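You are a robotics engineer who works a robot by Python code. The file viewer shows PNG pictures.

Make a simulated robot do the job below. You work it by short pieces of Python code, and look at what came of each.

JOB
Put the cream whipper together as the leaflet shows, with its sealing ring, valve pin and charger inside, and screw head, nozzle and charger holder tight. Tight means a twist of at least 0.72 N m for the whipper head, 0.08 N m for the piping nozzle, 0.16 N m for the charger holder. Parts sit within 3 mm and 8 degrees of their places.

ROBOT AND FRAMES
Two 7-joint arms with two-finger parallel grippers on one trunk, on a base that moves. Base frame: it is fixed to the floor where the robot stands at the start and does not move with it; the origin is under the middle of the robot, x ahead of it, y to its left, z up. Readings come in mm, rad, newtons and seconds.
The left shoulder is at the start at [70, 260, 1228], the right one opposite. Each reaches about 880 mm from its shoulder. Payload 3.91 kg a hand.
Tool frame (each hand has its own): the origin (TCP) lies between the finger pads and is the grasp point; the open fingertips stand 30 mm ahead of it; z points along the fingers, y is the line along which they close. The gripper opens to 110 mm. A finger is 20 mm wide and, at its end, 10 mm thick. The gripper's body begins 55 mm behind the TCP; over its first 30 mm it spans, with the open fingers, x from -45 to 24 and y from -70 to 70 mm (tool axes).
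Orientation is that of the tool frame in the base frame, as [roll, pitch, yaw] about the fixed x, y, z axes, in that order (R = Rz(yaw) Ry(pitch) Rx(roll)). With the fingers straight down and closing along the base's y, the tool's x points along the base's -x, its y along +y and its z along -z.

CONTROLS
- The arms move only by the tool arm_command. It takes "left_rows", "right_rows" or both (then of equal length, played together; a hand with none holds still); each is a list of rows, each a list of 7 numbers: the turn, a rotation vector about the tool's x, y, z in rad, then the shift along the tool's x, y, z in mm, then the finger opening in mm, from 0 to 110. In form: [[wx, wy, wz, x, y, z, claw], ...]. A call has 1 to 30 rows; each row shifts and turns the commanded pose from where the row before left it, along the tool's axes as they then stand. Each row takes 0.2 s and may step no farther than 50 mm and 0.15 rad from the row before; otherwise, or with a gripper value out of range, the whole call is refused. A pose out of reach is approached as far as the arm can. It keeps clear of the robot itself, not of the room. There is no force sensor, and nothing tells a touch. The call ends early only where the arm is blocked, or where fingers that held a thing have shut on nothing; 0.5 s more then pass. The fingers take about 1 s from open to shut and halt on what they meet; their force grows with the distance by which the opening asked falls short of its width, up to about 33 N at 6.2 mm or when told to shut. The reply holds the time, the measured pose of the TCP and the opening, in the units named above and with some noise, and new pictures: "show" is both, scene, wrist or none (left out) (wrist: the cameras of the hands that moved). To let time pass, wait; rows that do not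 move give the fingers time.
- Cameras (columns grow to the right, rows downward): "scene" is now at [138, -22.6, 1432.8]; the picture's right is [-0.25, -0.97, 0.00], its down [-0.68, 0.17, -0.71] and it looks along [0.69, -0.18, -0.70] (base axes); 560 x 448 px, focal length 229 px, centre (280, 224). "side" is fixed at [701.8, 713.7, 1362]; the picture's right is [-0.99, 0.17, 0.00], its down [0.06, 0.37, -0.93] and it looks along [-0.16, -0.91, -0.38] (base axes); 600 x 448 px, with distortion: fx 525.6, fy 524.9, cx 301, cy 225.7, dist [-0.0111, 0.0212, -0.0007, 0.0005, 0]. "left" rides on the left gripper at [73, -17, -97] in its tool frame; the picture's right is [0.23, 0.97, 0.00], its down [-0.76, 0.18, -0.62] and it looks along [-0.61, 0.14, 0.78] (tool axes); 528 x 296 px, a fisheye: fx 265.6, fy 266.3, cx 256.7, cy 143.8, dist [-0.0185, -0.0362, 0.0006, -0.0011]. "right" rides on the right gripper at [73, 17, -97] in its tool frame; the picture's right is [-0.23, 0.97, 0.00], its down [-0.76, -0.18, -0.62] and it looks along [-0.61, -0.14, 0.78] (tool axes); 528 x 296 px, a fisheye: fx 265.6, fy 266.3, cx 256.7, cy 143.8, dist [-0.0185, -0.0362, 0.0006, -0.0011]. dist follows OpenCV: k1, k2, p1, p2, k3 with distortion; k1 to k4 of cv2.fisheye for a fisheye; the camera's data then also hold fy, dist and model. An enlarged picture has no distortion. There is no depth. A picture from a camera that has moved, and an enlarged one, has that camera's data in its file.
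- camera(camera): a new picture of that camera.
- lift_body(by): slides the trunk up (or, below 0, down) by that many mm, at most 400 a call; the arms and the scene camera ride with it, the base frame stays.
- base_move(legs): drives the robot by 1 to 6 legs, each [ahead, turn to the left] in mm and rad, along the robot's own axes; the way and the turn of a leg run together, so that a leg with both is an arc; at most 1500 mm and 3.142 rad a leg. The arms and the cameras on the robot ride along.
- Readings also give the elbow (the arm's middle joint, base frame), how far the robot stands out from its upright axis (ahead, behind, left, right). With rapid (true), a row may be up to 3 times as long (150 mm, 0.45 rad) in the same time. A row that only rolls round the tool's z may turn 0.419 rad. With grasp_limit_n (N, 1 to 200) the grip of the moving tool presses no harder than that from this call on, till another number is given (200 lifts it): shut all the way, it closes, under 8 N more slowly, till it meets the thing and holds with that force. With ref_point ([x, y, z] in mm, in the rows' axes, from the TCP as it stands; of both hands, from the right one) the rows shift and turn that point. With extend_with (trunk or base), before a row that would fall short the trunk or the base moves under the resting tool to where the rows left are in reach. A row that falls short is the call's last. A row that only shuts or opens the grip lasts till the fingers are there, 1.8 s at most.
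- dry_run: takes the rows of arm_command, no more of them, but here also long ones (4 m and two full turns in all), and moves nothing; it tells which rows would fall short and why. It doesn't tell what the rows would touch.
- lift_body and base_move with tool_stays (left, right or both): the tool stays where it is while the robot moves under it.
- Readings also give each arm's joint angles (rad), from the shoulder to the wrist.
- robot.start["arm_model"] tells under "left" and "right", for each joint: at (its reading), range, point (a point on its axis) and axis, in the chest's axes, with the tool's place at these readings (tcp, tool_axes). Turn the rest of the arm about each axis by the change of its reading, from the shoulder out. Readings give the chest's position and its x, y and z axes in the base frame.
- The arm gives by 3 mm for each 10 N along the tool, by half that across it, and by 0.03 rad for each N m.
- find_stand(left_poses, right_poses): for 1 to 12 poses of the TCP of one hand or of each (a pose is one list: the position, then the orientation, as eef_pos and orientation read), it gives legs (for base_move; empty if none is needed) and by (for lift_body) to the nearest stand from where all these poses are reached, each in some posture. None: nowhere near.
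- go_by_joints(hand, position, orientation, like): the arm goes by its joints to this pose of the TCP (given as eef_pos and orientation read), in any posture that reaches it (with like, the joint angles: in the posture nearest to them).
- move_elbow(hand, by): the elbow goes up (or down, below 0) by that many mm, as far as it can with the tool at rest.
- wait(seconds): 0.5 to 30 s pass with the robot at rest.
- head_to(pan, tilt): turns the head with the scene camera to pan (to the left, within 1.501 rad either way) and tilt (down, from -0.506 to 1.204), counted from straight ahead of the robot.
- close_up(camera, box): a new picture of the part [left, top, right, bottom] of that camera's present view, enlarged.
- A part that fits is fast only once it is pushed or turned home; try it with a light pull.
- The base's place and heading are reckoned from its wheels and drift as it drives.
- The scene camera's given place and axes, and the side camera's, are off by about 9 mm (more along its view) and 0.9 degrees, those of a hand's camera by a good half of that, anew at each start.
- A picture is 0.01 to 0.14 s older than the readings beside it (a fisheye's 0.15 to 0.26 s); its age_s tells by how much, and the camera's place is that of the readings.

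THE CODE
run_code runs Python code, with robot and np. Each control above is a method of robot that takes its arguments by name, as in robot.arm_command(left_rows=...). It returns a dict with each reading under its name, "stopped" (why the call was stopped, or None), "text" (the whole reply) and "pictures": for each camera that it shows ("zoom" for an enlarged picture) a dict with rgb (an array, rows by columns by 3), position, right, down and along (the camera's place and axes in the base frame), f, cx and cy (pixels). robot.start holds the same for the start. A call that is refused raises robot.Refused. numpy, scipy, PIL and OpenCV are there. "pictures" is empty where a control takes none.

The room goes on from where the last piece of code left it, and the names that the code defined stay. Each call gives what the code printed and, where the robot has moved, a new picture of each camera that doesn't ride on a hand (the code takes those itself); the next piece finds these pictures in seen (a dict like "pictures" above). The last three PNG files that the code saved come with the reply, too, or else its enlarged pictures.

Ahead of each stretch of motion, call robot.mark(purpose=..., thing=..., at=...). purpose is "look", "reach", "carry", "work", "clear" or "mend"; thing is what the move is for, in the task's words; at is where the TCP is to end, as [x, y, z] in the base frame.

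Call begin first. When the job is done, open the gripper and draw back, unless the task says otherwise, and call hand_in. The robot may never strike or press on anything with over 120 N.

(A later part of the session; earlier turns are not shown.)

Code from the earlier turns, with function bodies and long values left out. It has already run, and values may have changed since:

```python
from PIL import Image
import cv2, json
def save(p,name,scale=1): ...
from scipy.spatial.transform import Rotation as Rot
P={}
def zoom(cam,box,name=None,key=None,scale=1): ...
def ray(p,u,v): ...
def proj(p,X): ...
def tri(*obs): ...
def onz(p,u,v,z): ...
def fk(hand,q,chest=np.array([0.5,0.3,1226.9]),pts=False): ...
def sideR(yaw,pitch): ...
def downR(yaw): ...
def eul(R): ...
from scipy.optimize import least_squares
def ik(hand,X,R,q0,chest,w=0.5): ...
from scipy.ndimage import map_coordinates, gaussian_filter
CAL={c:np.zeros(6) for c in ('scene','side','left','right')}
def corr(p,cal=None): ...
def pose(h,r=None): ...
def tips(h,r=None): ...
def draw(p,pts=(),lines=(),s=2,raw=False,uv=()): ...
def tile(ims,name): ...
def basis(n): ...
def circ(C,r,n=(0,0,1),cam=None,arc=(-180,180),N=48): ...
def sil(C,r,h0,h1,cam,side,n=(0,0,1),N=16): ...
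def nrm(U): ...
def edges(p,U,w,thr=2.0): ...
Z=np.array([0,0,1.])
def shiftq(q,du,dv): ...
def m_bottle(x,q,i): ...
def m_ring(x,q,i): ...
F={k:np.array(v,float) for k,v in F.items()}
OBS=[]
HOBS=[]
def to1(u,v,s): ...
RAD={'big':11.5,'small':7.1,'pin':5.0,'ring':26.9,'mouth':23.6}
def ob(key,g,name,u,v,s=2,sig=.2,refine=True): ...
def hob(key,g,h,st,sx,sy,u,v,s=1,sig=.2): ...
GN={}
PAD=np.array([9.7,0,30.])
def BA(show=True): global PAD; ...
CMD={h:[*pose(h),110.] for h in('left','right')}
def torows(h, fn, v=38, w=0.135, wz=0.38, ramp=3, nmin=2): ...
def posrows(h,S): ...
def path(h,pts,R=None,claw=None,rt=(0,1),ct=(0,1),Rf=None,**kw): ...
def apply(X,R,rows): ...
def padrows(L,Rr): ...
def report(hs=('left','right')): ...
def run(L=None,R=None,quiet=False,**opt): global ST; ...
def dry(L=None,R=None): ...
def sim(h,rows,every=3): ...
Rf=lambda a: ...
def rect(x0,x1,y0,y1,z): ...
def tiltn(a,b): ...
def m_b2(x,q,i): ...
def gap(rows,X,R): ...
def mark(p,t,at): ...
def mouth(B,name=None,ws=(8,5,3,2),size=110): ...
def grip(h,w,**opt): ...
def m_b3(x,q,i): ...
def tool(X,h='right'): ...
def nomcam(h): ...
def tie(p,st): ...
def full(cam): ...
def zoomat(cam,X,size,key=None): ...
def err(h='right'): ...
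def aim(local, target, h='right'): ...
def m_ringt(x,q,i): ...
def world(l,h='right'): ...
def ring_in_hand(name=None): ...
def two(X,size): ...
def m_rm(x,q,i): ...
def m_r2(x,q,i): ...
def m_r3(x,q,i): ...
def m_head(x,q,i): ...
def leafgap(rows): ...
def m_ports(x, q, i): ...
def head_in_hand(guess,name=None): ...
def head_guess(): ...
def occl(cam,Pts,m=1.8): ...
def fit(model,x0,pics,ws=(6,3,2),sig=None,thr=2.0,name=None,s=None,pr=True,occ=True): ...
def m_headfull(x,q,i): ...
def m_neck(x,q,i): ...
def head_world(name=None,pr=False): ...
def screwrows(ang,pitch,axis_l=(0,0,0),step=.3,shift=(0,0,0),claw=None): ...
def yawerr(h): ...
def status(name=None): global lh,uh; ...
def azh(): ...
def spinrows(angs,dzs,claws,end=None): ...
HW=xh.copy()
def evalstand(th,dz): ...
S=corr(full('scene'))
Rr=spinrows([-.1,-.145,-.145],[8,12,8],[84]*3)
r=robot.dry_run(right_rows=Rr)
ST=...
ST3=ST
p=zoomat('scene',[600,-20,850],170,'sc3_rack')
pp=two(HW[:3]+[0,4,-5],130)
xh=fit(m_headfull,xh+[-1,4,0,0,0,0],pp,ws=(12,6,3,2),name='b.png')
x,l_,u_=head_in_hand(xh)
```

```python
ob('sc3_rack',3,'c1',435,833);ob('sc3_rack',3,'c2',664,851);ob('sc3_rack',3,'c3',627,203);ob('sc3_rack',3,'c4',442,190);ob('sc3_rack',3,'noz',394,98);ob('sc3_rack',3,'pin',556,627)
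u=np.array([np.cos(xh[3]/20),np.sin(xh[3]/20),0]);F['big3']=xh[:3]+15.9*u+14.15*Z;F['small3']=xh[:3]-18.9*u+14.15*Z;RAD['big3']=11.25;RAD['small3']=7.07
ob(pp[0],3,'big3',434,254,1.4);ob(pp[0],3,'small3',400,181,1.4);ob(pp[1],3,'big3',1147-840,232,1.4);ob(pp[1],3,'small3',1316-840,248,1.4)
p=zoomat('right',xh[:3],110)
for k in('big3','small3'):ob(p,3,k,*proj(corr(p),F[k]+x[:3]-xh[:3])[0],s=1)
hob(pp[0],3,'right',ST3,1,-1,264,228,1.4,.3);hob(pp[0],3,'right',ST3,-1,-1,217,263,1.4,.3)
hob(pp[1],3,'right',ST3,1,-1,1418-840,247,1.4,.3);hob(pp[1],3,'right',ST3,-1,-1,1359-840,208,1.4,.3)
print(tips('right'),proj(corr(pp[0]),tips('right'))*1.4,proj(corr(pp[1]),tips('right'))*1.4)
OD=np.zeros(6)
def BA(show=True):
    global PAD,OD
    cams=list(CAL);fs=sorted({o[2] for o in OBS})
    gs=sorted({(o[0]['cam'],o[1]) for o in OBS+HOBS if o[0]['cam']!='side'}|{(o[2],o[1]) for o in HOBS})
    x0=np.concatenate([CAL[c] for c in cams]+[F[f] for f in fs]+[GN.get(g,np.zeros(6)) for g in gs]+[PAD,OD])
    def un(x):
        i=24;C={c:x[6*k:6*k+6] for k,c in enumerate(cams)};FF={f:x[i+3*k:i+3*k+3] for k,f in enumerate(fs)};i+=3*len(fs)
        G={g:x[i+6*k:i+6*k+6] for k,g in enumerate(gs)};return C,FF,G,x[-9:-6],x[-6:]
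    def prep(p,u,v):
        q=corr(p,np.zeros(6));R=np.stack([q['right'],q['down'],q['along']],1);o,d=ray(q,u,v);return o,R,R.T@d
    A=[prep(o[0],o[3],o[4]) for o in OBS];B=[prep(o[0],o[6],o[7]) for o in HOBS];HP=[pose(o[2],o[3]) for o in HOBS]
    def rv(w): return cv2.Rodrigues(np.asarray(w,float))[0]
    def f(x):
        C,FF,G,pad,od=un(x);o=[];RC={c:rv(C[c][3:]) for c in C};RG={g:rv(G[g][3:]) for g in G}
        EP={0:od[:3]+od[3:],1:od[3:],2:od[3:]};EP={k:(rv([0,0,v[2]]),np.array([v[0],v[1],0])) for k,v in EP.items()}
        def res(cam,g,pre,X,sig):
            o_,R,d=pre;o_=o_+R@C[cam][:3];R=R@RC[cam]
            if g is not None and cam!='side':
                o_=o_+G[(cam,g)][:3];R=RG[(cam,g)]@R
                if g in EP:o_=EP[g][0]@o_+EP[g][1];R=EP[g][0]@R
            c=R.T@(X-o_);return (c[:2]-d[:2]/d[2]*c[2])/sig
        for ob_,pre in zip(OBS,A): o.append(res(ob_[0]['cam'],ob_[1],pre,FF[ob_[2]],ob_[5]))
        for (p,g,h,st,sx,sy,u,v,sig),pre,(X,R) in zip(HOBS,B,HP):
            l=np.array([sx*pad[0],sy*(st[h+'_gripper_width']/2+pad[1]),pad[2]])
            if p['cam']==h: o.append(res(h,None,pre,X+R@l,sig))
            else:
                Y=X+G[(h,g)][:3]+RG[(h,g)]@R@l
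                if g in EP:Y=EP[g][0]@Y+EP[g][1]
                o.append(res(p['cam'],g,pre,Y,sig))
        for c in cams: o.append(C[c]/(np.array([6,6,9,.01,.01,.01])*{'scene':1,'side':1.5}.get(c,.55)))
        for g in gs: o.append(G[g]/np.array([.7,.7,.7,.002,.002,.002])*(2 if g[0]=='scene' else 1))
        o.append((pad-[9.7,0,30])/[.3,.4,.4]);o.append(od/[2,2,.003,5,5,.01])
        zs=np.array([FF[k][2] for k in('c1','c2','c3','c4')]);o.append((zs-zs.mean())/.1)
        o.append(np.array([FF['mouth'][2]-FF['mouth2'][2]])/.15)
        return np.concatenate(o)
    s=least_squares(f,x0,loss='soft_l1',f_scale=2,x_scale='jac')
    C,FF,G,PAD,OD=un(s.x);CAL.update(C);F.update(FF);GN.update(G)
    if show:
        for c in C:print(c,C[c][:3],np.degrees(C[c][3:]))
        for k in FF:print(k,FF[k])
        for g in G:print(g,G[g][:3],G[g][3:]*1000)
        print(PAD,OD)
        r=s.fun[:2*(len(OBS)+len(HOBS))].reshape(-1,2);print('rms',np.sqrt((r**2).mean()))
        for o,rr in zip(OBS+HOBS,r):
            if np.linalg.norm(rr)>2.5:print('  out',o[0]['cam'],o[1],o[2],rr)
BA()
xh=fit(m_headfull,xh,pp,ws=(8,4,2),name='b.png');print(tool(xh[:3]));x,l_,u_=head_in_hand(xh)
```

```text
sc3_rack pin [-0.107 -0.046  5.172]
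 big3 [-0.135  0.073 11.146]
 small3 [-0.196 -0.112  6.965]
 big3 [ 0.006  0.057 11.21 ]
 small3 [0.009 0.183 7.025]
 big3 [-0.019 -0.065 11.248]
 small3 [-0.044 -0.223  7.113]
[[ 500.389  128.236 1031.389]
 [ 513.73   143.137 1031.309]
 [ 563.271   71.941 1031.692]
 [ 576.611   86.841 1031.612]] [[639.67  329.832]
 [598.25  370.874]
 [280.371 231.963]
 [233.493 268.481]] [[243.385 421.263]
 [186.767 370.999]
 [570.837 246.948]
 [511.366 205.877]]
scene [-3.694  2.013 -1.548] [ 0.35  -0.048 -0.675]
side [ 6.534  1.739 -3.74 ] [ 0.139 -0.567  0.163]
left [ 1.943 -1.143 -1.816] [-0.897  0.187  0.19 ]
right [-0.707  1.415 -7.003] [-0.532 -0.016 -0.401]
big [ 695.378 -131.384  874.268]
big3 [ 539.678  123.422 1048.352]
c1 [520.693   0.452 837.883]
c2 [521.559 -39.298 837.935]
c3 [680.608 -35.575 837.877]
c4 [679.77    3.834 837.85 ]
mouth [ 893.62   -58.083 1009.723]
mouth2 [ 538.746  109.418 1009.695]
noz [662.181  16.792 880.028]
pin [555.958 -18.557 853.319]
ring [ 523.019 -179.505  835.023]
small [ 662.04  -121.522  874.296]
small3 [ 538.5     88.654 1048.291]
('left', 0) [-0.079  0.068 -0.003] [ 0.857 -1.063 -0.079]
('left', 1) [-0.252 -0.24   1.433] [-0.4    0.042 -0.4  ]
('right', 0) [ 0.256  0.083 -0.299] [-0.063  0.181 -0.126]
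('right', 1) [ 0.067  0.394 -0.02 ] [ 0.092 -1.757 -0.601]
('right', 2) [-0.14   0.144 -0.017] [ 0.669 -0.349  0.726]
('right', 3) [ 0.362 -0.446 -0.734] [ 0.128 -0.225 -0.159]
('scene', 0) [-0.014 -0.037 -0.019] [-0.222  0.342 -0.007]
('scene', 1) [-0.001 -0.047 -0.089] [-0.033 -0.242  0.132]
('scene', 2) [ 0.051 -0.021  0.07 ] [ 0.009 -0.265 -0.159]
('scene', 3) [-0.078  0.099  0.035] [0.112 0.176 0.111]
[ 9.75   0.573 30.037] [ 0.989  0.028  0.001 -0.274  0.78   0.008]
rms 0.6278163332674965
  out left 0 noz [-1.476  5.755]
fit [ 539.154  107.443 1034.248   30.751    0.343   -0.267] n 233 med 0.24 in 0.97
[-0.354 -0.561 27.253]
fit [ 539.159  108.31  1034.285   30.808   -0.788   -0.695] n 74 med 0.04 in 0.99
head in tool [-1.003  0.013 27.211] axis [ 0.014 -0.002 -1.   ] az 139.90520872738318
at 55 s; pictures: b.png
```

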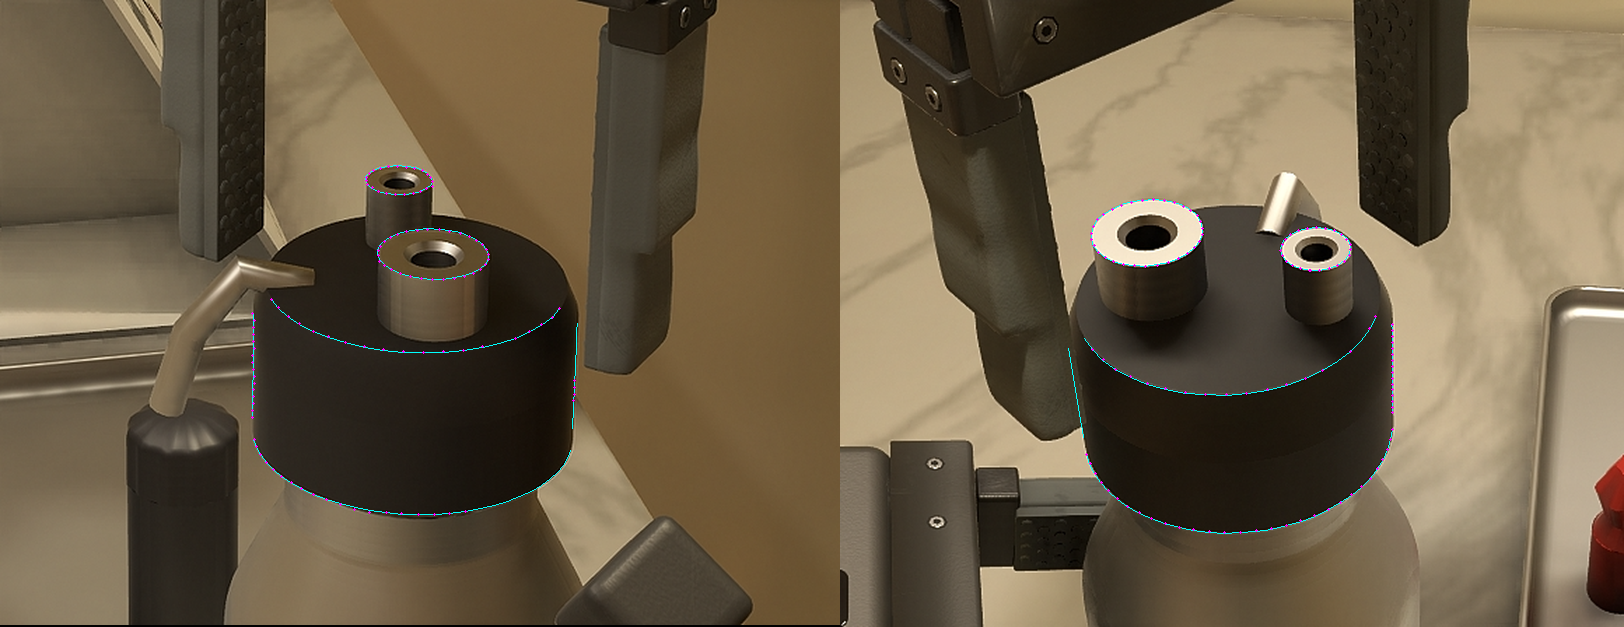

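```python
def yawof(R): return np.arctan2(R[1,1],R[0,1])-np.pi/2
T,R=pose('right');CMD['right']=[T+Z*.8,downR(yawof(R)),84.]
CMD['left']=[*pose('left'),0.]
print('lever knee',tri((corr(pp[0]),238/1.4,260/1.4),(corr(pp[1]),(1286-840)/1.4,174/1.4))[0]-xh[:3])
HW=xh.copy()
angs=[0,-.1,-.25]+[-.41]*11+[-.28,-.145,-.145,-.1,0];print(sum(angs))
dzs=[14,8,0]+[0]*11+[0,-10,-16,-16,-8]
Rr=spinrows(angs,dzs,[84]*len(angs))
r=robot.dry_run(right_rows=Rr);print(r['text'])
if 'every row' in r['text']:
    mark('reach','whipper head',HW[:3])
    run(R=Rr)
    pp=two(HW[:3]-Z*15,120);xh=fit(m_headfull,HW,pp,name='a.png');print(tool(xh[:3]));x,l_,u_=head_in_hand(xh,'b.png')
```

```text
lever knee [36.666 -5.99   5.061]
-5.529999999999999
every row is in reach
right [ 539.8  106.4 1032.4] err [ 1.3 -1.3 -1.9] roterr(mrad) [-4.6 -0.4  4.2] w 84.4 q [2.545, 0.047, -2.215, 1.868, -0.73, 0.778, -2.615] elbow [465.5, -134.7, 1378.7]
t 59.2 chest [98.6, 0.6, 1078.5] stopped None
fit [ 539.752  107.881 1034.307   30.644    0.368   -0.182] n 178 med 0.24 in 0.93
[-0.088  1.471 -1.914]
fit [ 538.548  107.047 1033.005   32.74     3.517   -2.032] n 59 med 0.38 in 0.73
head in tool [ 1.187  0.756 -0.608] axis [-0.033 -0.028 -0.999] az 91.45523821355398
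at 59 s; pictures: scene, side, a.png, b.png
```

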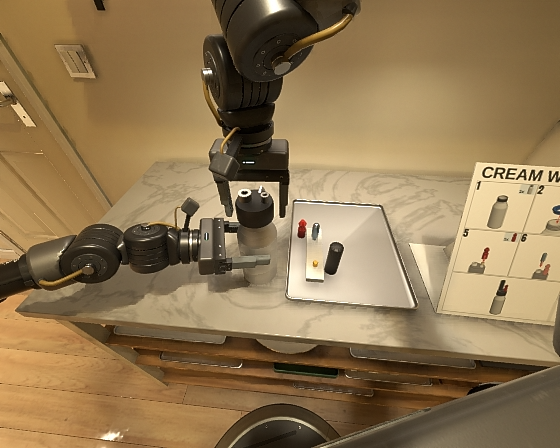

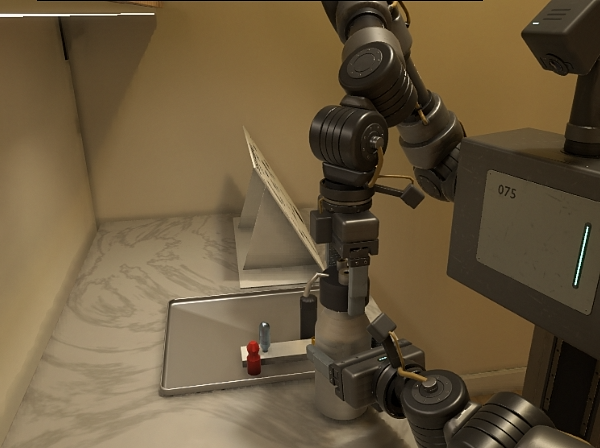

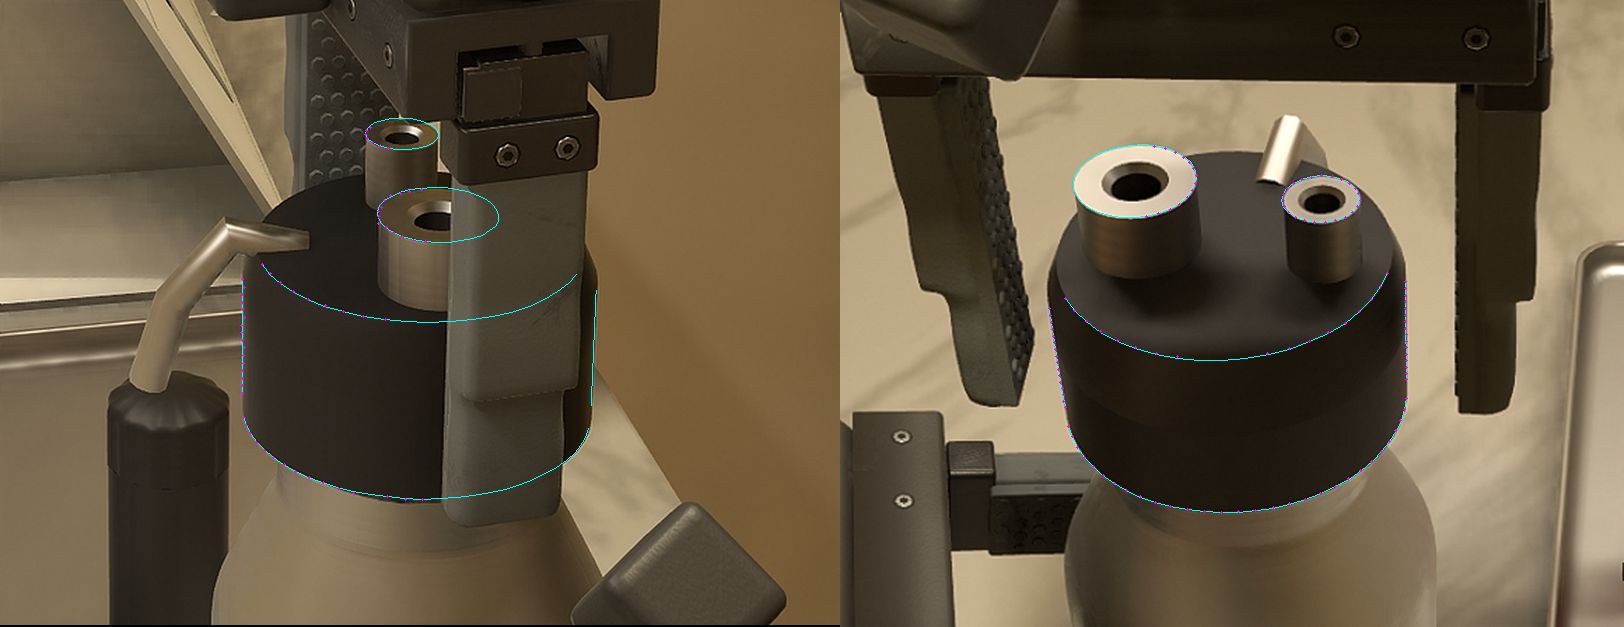

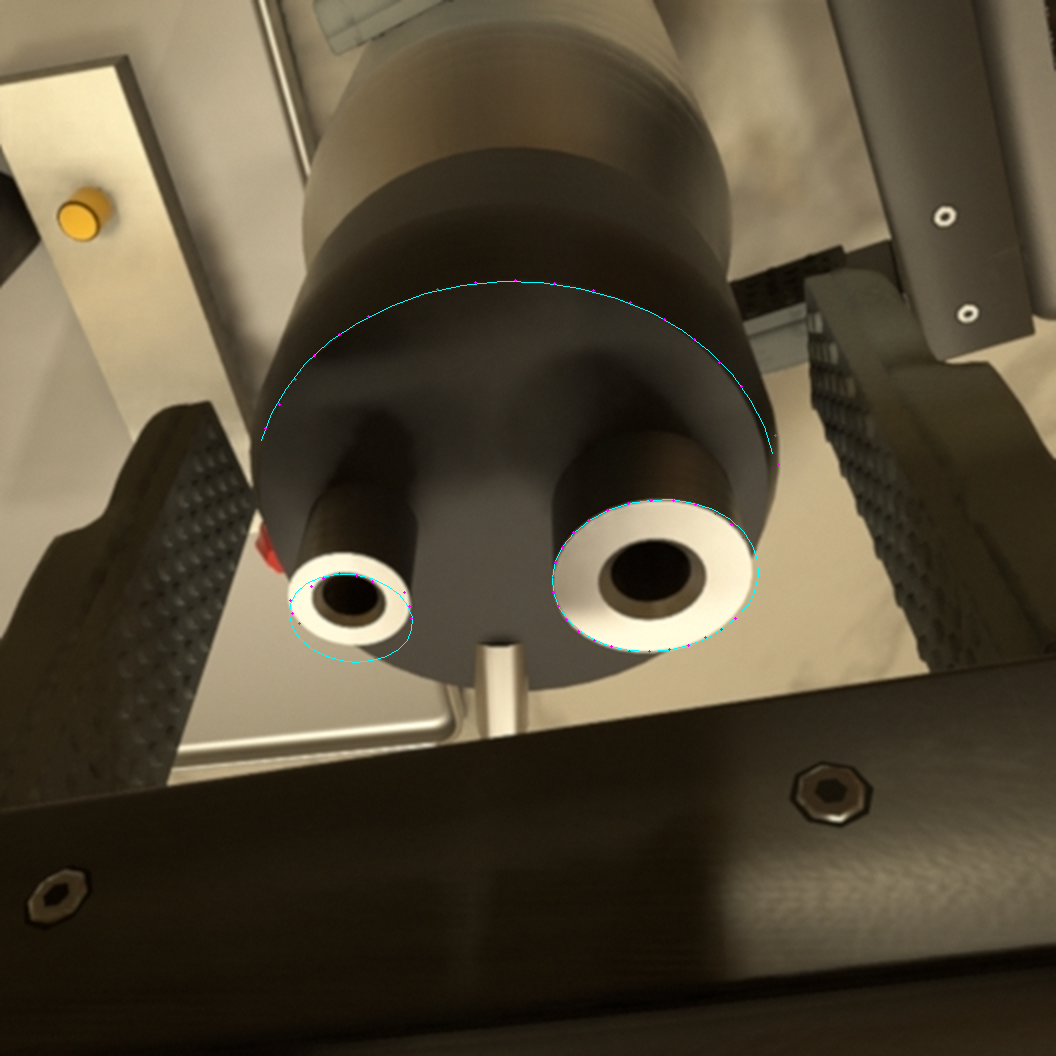

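```python
run(R=[[0,0,0,0,1.2,0,76],[0,0,0,0,0,0,0]],grasp_limit_n=22)
x,lh,uh=head_in_hand(xh);xh=head_world()
az0=azh();ye0=yawerr('right');print(ye0,yawerr('left'))
g0=xh[2]-CMD['right'][0][2]
mark('work','whipper head',CMD['right'][0]-Z*3)
for k in range(4):
    run(R=screwrows(1.38,3.2,(lh[0]+.3,0)));xh=status('abcc'[k]+'.png')
    if ST['stopped'] or yawerr('right')-ye0>12 or abs(azh()-az0)>1.5 or abs(xh[2]-CMD['right'][0][2]-g0)>2.5: break
```

```text
right [ 538.8  107.5 1033.8] err [ 0.405 -1.395 -0.5  ] roterr(mrad) [-6.7  1.4  4.2] w 67.2 q [2.545, 0.044, -2.213, 1.861, -0.73, 0.784, -2.615] elbow [465.8, -136.3, 1382.4]
t 60.4 chest [98.4, 0.6, 1078.5] stopped None
fit [ 539.828  107.23  1033.717   30.704   -0.829    0.287] n 71 med 0.18 in 0.96
head in tool [-0.999 -0.362  0.083] axis [ 0.01  -0.003 -1.   ] az 97.28793826500412
HEAD [ 539.699  108.265 1034.219] az 88.01 tilt [ 0.479 -0.175] | cmd z 1034.3 gap -0.08
4.1775126981845 0.9324026152079175
right [ 539.9  107.1 1032.9] err [ 1.    -2.529 -0.697] roterr(mrad) [-1.3  4.4 -2. ] w 67.2 q [2.445, 0.096, -2.053, 1.84, -0.955, 0.745, -1.299] elbow [497.4, -139.4, 1357.5]
t 61.9 chest [100.6, 0.7, 1077.3] stopped None
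fit [ 539.828  106.094 1032.772    3.087   -0.486    0.073] n 71 med 0.21 in 0.99
head in tool [-0.949 -0.343  0.13 ] axis [ 0.002 -0.009 -1.   ] az 96.98161147944556
HEAD [ 539.257  107.85  1033.51 ] az 8.11 tilt [0.13  0.175] | cmd z 1033.6 gap -0.09
yaw err R -2.0 L -6.1 Lpos [536.0, 119.5, 923.7]
right [ 539.8  108.5 1032.8] err [ 0.144 -0.798 -0.094] roterr(mrad) [1.  1.6 1. ] w 67.2 q [2.339, 0.133, -1.894, 1.82, -1.161, 0.686, 0.021] elbow [521.7, -142.4, 1334.0]
t 63.8 chest [100.6, 0.9, 1078.5] stopped None
fit [ 538.725  108.417 1032.571  -24.549   -0.529    0.285] n 70 med 0.05 in 0.94
head in tool [-0.996 -0.413  0.231] axis [-0.004 -0.007 -1.   ] az 97.25804239920417
HEAD [ 539.525  108.591 1032.884] az -70.07 tilt [0.117 0.327] | cmd z 1032.89 gap -0.01
yaw err R 1.0 L -5.1 Lpos [536.2, 119.5, 923.8]
right [ 540.1  107.7 1032.9] err [ 0.638 -0.734  0.708] roterr(mrad) [-2.6  0.   3. ] w 67.2 q [2.325, 0.136, -1.871, 1.822, -1.192, 0.675, 1.395] elbow [528.5, -144.1, 1328.1]
t 65.3 chest [100.6, 0.9, 1078.3] stopped None
fit [ 539.814  108.649 1032.71   -52.057    0.264    1.529] n 72 med 0.2 in 0.93
head in tool [-0.924 -0.359  0.188] axis [-0.008 -0.01  -1.   ] az 97.10805503558372
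HEAD [ 539.755  108.558 1032.396] az -150.93 tilt [0.637 0.739] | cmd z 1032.19 gap 0.2
yaw err R 3.0 L -3.8 Lpos [536.1, 119.6, 923.9]
right [ 538.7  106.7 1030.6] err [ 0.032 -1.758 -0.889] roterr(mrad) [-2.9 -4.9  1. ] w 67.2 q [2.311, 0.136, -1.845, 1.824, -1.222, 0.665, 2.775] elbow [532.3, -144.0, 1327.3]
t 66.7 chest [99.7, 0.4, 1076.9] stopped None
fit [ 539.671  107.221 1030.509   45.838   -0.677   -0.485] n 69 med 0.06 in 0.96
head in tool [-1.032 -0.387  0.094] axis [ 0.007 -0.004 -1.   ] az 97.47784905513053
HEAD [ 539.169  108.103 1031.507] az 131.83 tilt [-0.538  0.435] | cmd z 1031.49 gap 0.02
yaw err R 1.0 L -6.1 Lpos [535.7, 119.4, 923.8]
at 67 s; pictures: scene, side, a.png, b.png, c.png
```

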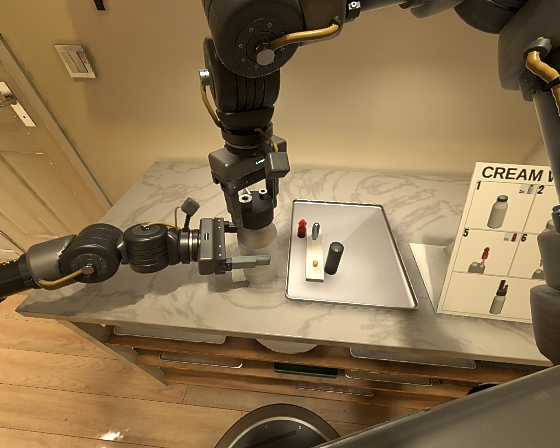

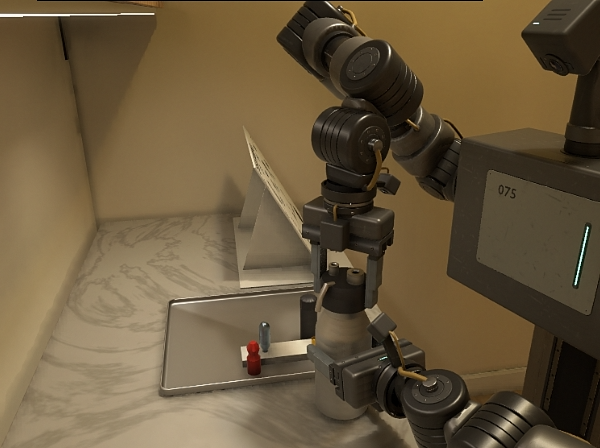

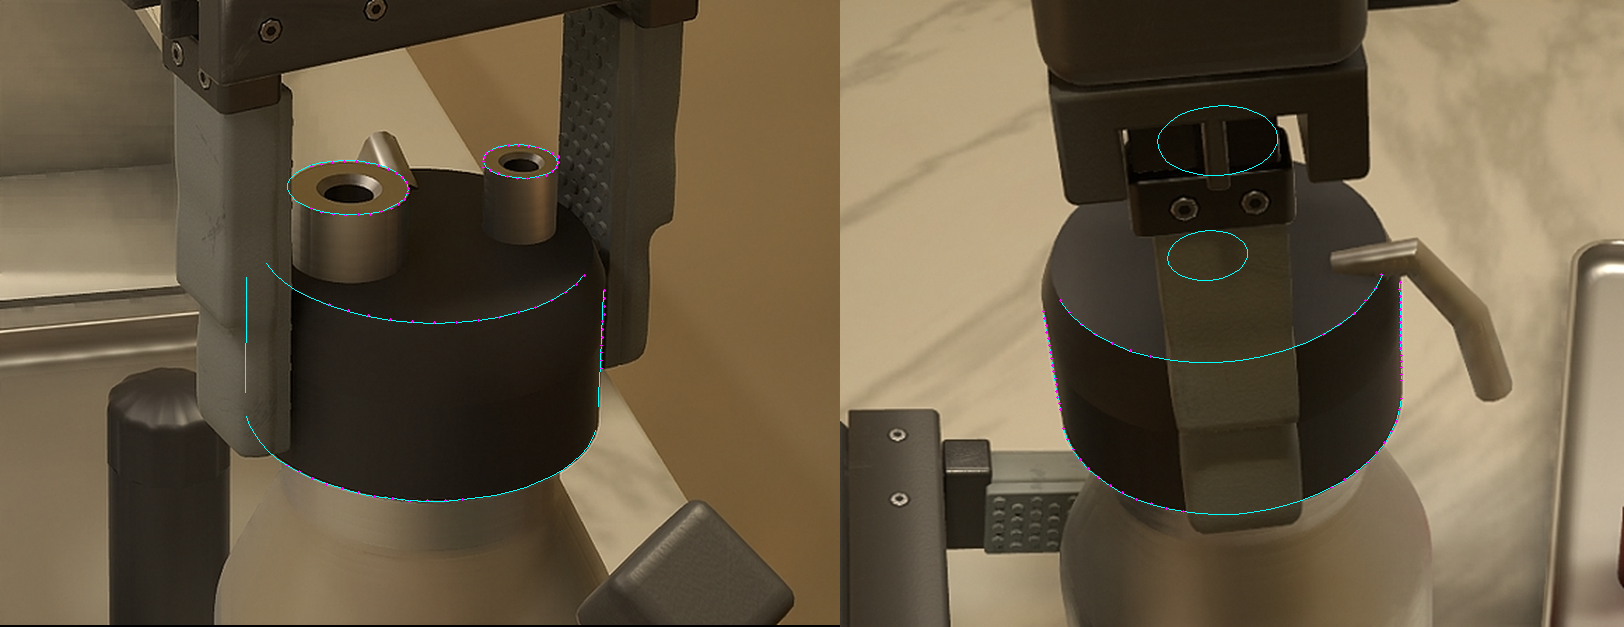

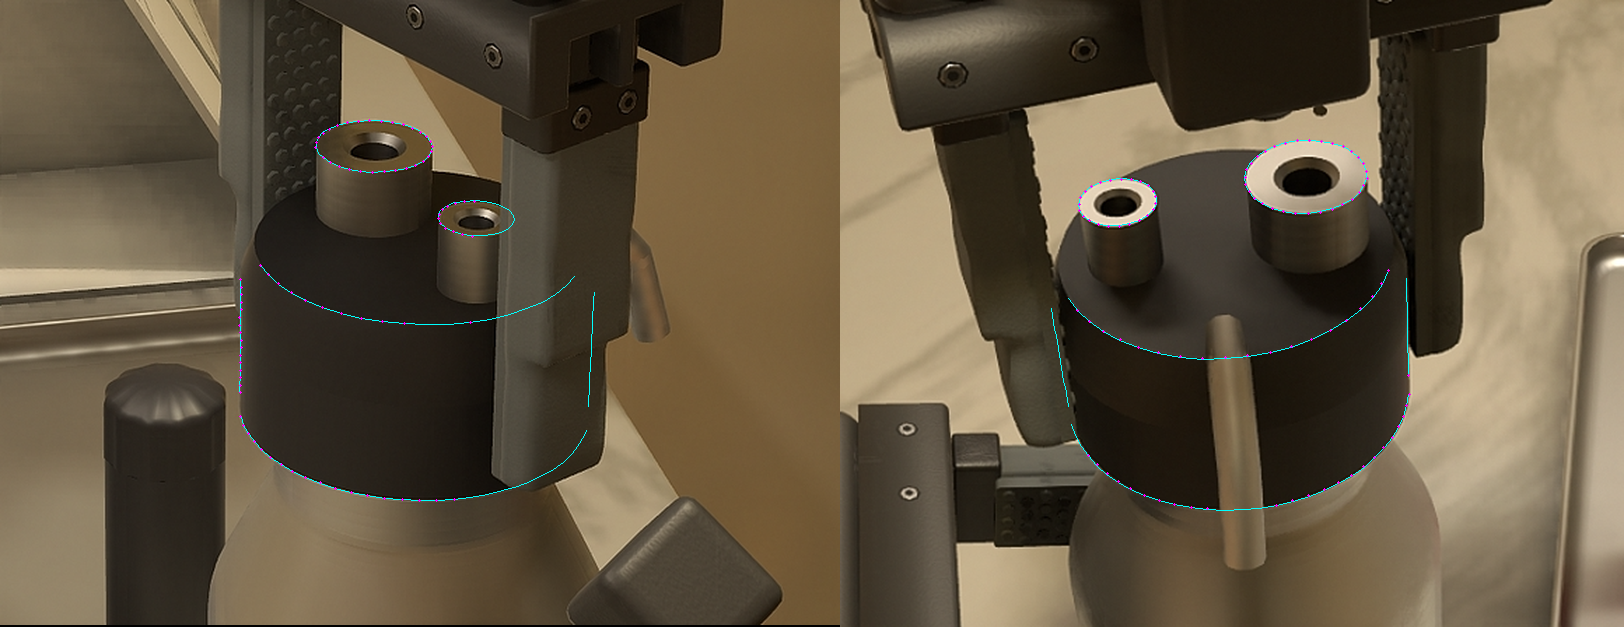

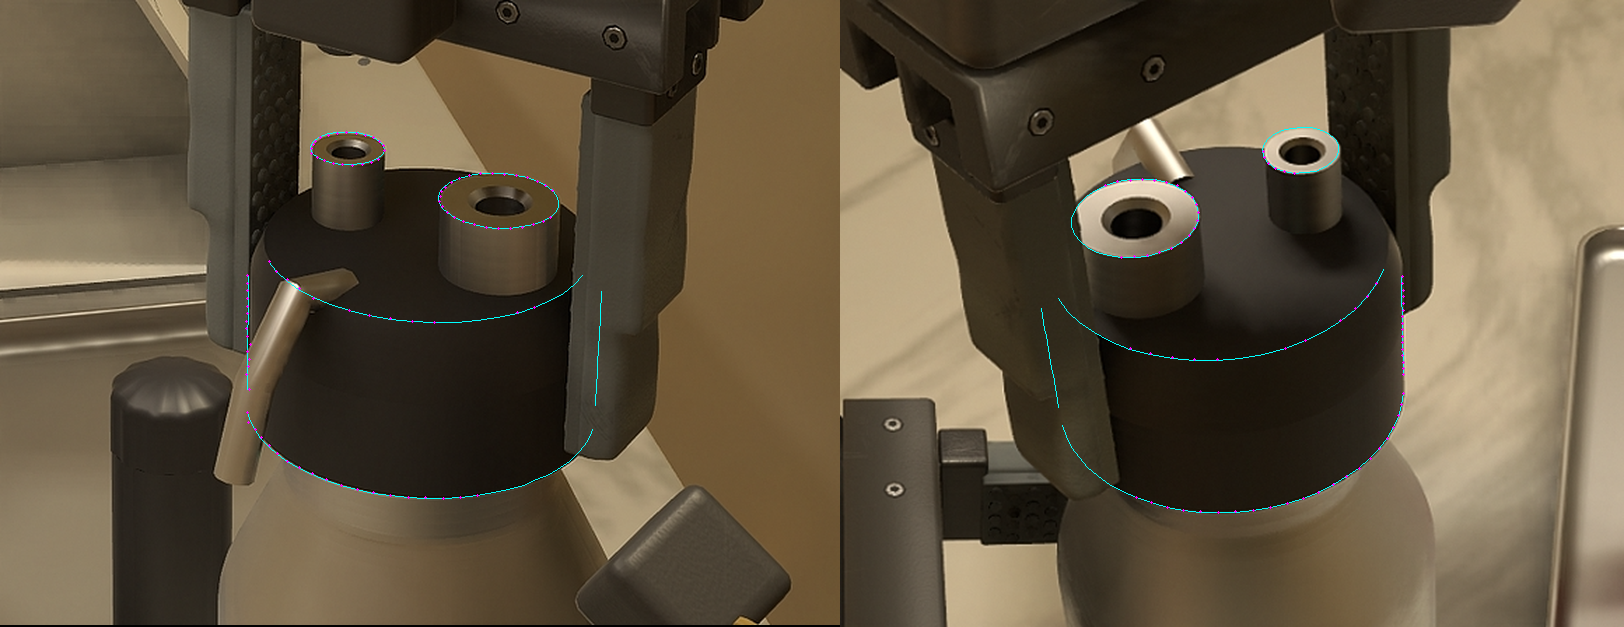

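```python
S=corr(full('scene'))
A0=np.array([479.5,-270,823.]);ux=np.array([.008,-1,0]);uy=np.array([142,0,257.]);uy/=np.linalg.norm(uy);nn=np.cross(ux,uy)
def onplane(q,u,v):
    o,d=ray(q,u,v);return o+d*((A0-o)@nn)/(d@nn)
for uv in[(437,313),(475,162),(559,323),(559,166)]:
    X=onplane(S,*uv);print((X-A0)@ux,(X-A0)@uy)
C=onplane(S,498,298);p=zoomat('scene',C,90)
g=np.arange(-50,50,.1);U,V=np.meshgrid(g,-g);X=C+U[...,None]*ux+V[...,None]*uy
uv=proj(corr(p),X.reshape(-1,3)).reshape(1000,1000,2).astype(np.float32)
im=cv2.remap(p['rgb'].astype(np.uint8),uv[...,0],uv[...,1],cv2.INTER_CUBIC)
Image.fromarray((255*(im/im.max())**.7).astype(np.uint8)).save('a.png')
```

```text
2.277720803875489 -0.9914178637032727
-4.698691804361375 300.3131525444266
234.3231195747894 5.024381283832808
128.61564239129206 302.0120131442492
at 67 s; pictures: a.png
```

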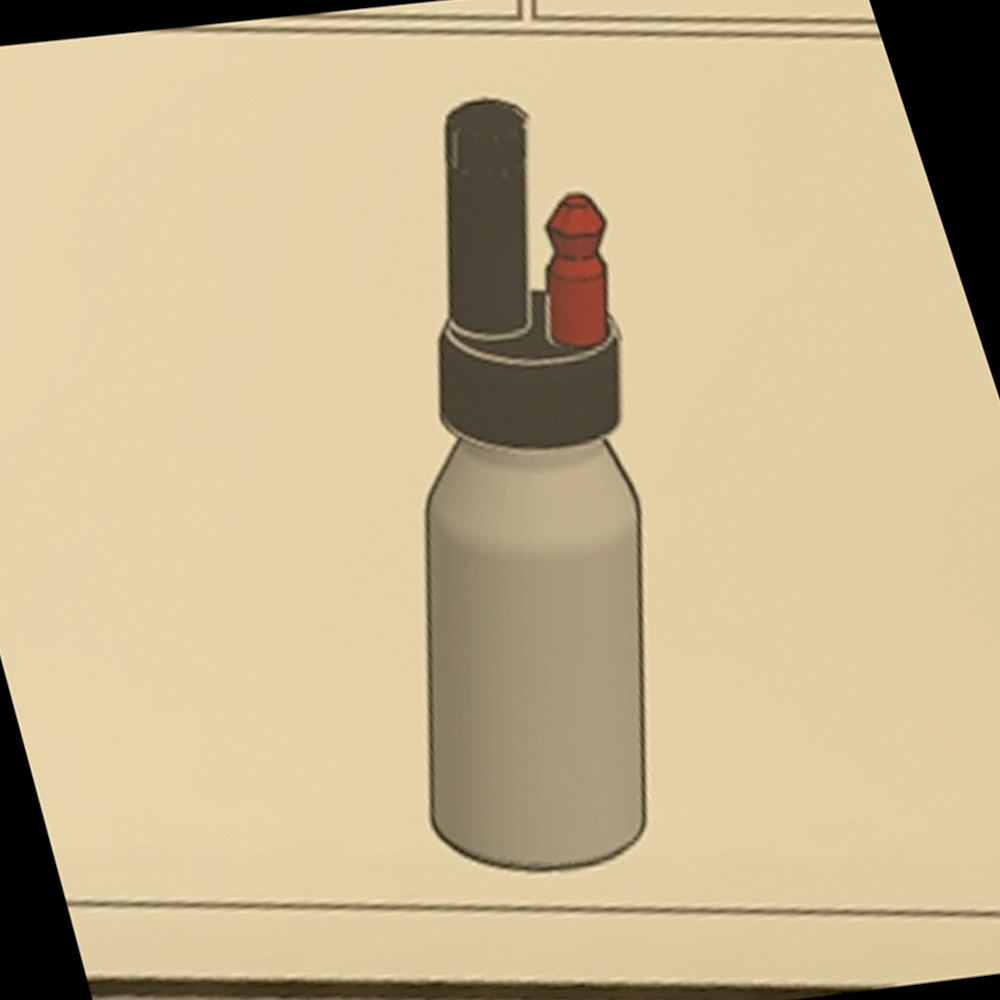

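```python
def cone(C,r0,h0,r1,h1,cam,side,N=14,n=Z):
    a=cam-C;hz=a@n;a=a-hz*n;D=np.linalg.norm(a);a/=D;b=np.cross(n,a);k=(r1-r0)/(h1-h0)
    c=np.clip((r0+k*(hz-h0))/D,-1,1);s=np.sqrt(1-c*c)*side;t=np.linspace(0,1,N)[:,None]
    return C+(r0+(r1-r0)*t)*(c*a+s*b)+(h0+(h1-h0)*t)*n
xs=fit(lambda x,q,i:[cone(F['mouth'],x[0],-31,x[1],-47,q['position'],s) for s in(1,-1)],[29,37.5],[P['si_bottle']],ws=(8,4,2),thr=1,occ=False,name='a.png')
gimg=im.astype(float).mean(2)
for yy in(450,460,470,480,490,600,700):
    l=400+np.argmin(gaussian_filter(gimg[yy,400:468],1));r_=598+np.argmin(gaussian_filter(gimg[yy,598:680],1));print(yy,l,r_,(r_-l)/2)
col=gaussian_filter(gimg[:,528:542].mean(1),1);print([(y,int(col[y])) for y in list(range(284,296,2))+list(range(356,368,2))+list(range(444,460,2))+list(range(862,878,2))])
```

```text
fit [28.425 35.907] n 28 med 0.12 in 0.86
450 454 610 78.0
460 449 616 83.5
470 443 621 89.0
480 438 627 94.5
490 433 632 99.5
600 429 640 105.5
700 431 641 105.0
[(284, 153), (286, 150), (288, 130), (290, 87), (292, 50), (294, 41), (356, 31), (358, 40), (360, 70), (362, 93), (364, 76), (366, 41), (444, 29), (446, 34), (448, 52), (450, 86), (452, 110), (454, 108), (456, 99), (458, 97), (862, 82), (864, 69), (866, 55), (868, 42), (870, 54), (872, 98), (874, 145), (876, 165)]
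at 67 s; pictures: a.png
```

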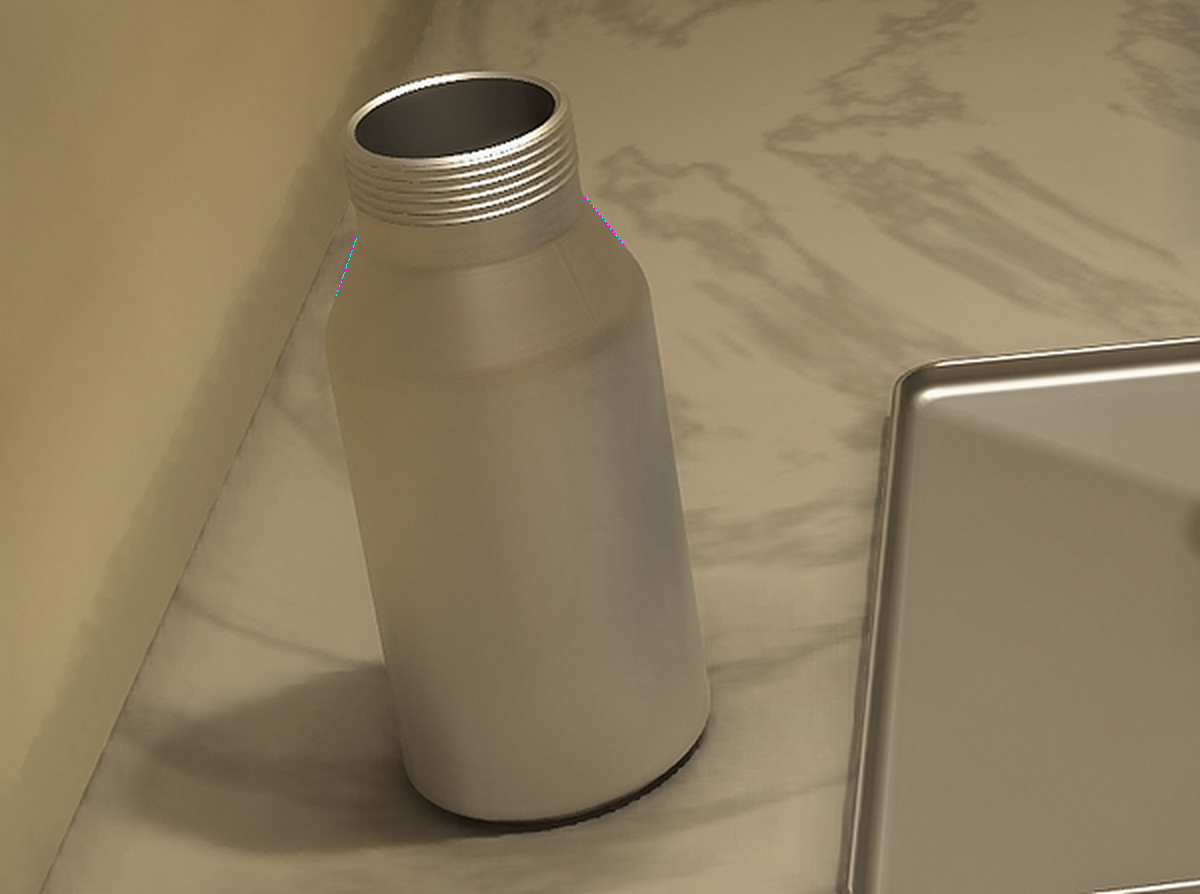

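```python
HW=xh.copy()
mark('reach','whipper head',HW[:3])
grip('right',84)
angs=[0,-.1,-.145,-.28]+[-.41]*10+[-.3,-.145,-.145,-.08,0];print(sum(angs))
dzs=[14,20,12,0]+[0]*10+[0,-8,-16,-15,-6]
Rr=spinrows(angs,dzs,[84]*len(angs))
r=robot.dry_run(right_rows=Rr);print(r['text'])
if 'every row' in r['text']:
    run(R=Rr+[[0.]*6+[78.]])
    pp=two(HW[:3]-Z*15,120);xh=fit(m_headfull,HW,pp,name='a.png');print(tool(xh[:3]));x,l_,u_=head_in_hand(xh,'b.png')
```

```text
right [ 539.8  107.1 1030.9] err [ 1.132 -1.358 -0.589] roterr(mrad) [-7.1  4.1  1. ] w 84.2 q [2.309, 0.138, -1.848, 1.817, -1.222, 0.672, 2.766] elbow [529.8, -140.9, 1326.2]
t 67.5 chest [99.7, 0.4, 1076.9] stopped None
-5.295
every row is in reach
right [ 540.3  105.4 1031.8] err [ 1.632 -3.058 -0.689] roterr(mrad) [-6.1  3.9  5. ] w 78.4 q [2.559, 0.037, -2.239, 1.869, -0.693, 0.785, -2.379] elbow [463.3, -131.5, 1381.5]
t 72.2 chest [99.7, 0.4, 1076.6] stopped None
fit [ 539.535  108.07  1031.558   45.986    0.069    0.073] n 192 med 0.25 in 0.97
[1.11  2.547 0.229]
fit [ 541.004  106.843 1030.458   45.959   -0.107   -0.269] n 65 med 0.04 in 0.97
head in tool [-0.511  1.532  1.33 ] axis [ 0.004 -0.009 -1.   ] az 40.741685449506505
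at 72 s; pictures: scene, side, a.png, b.png
```

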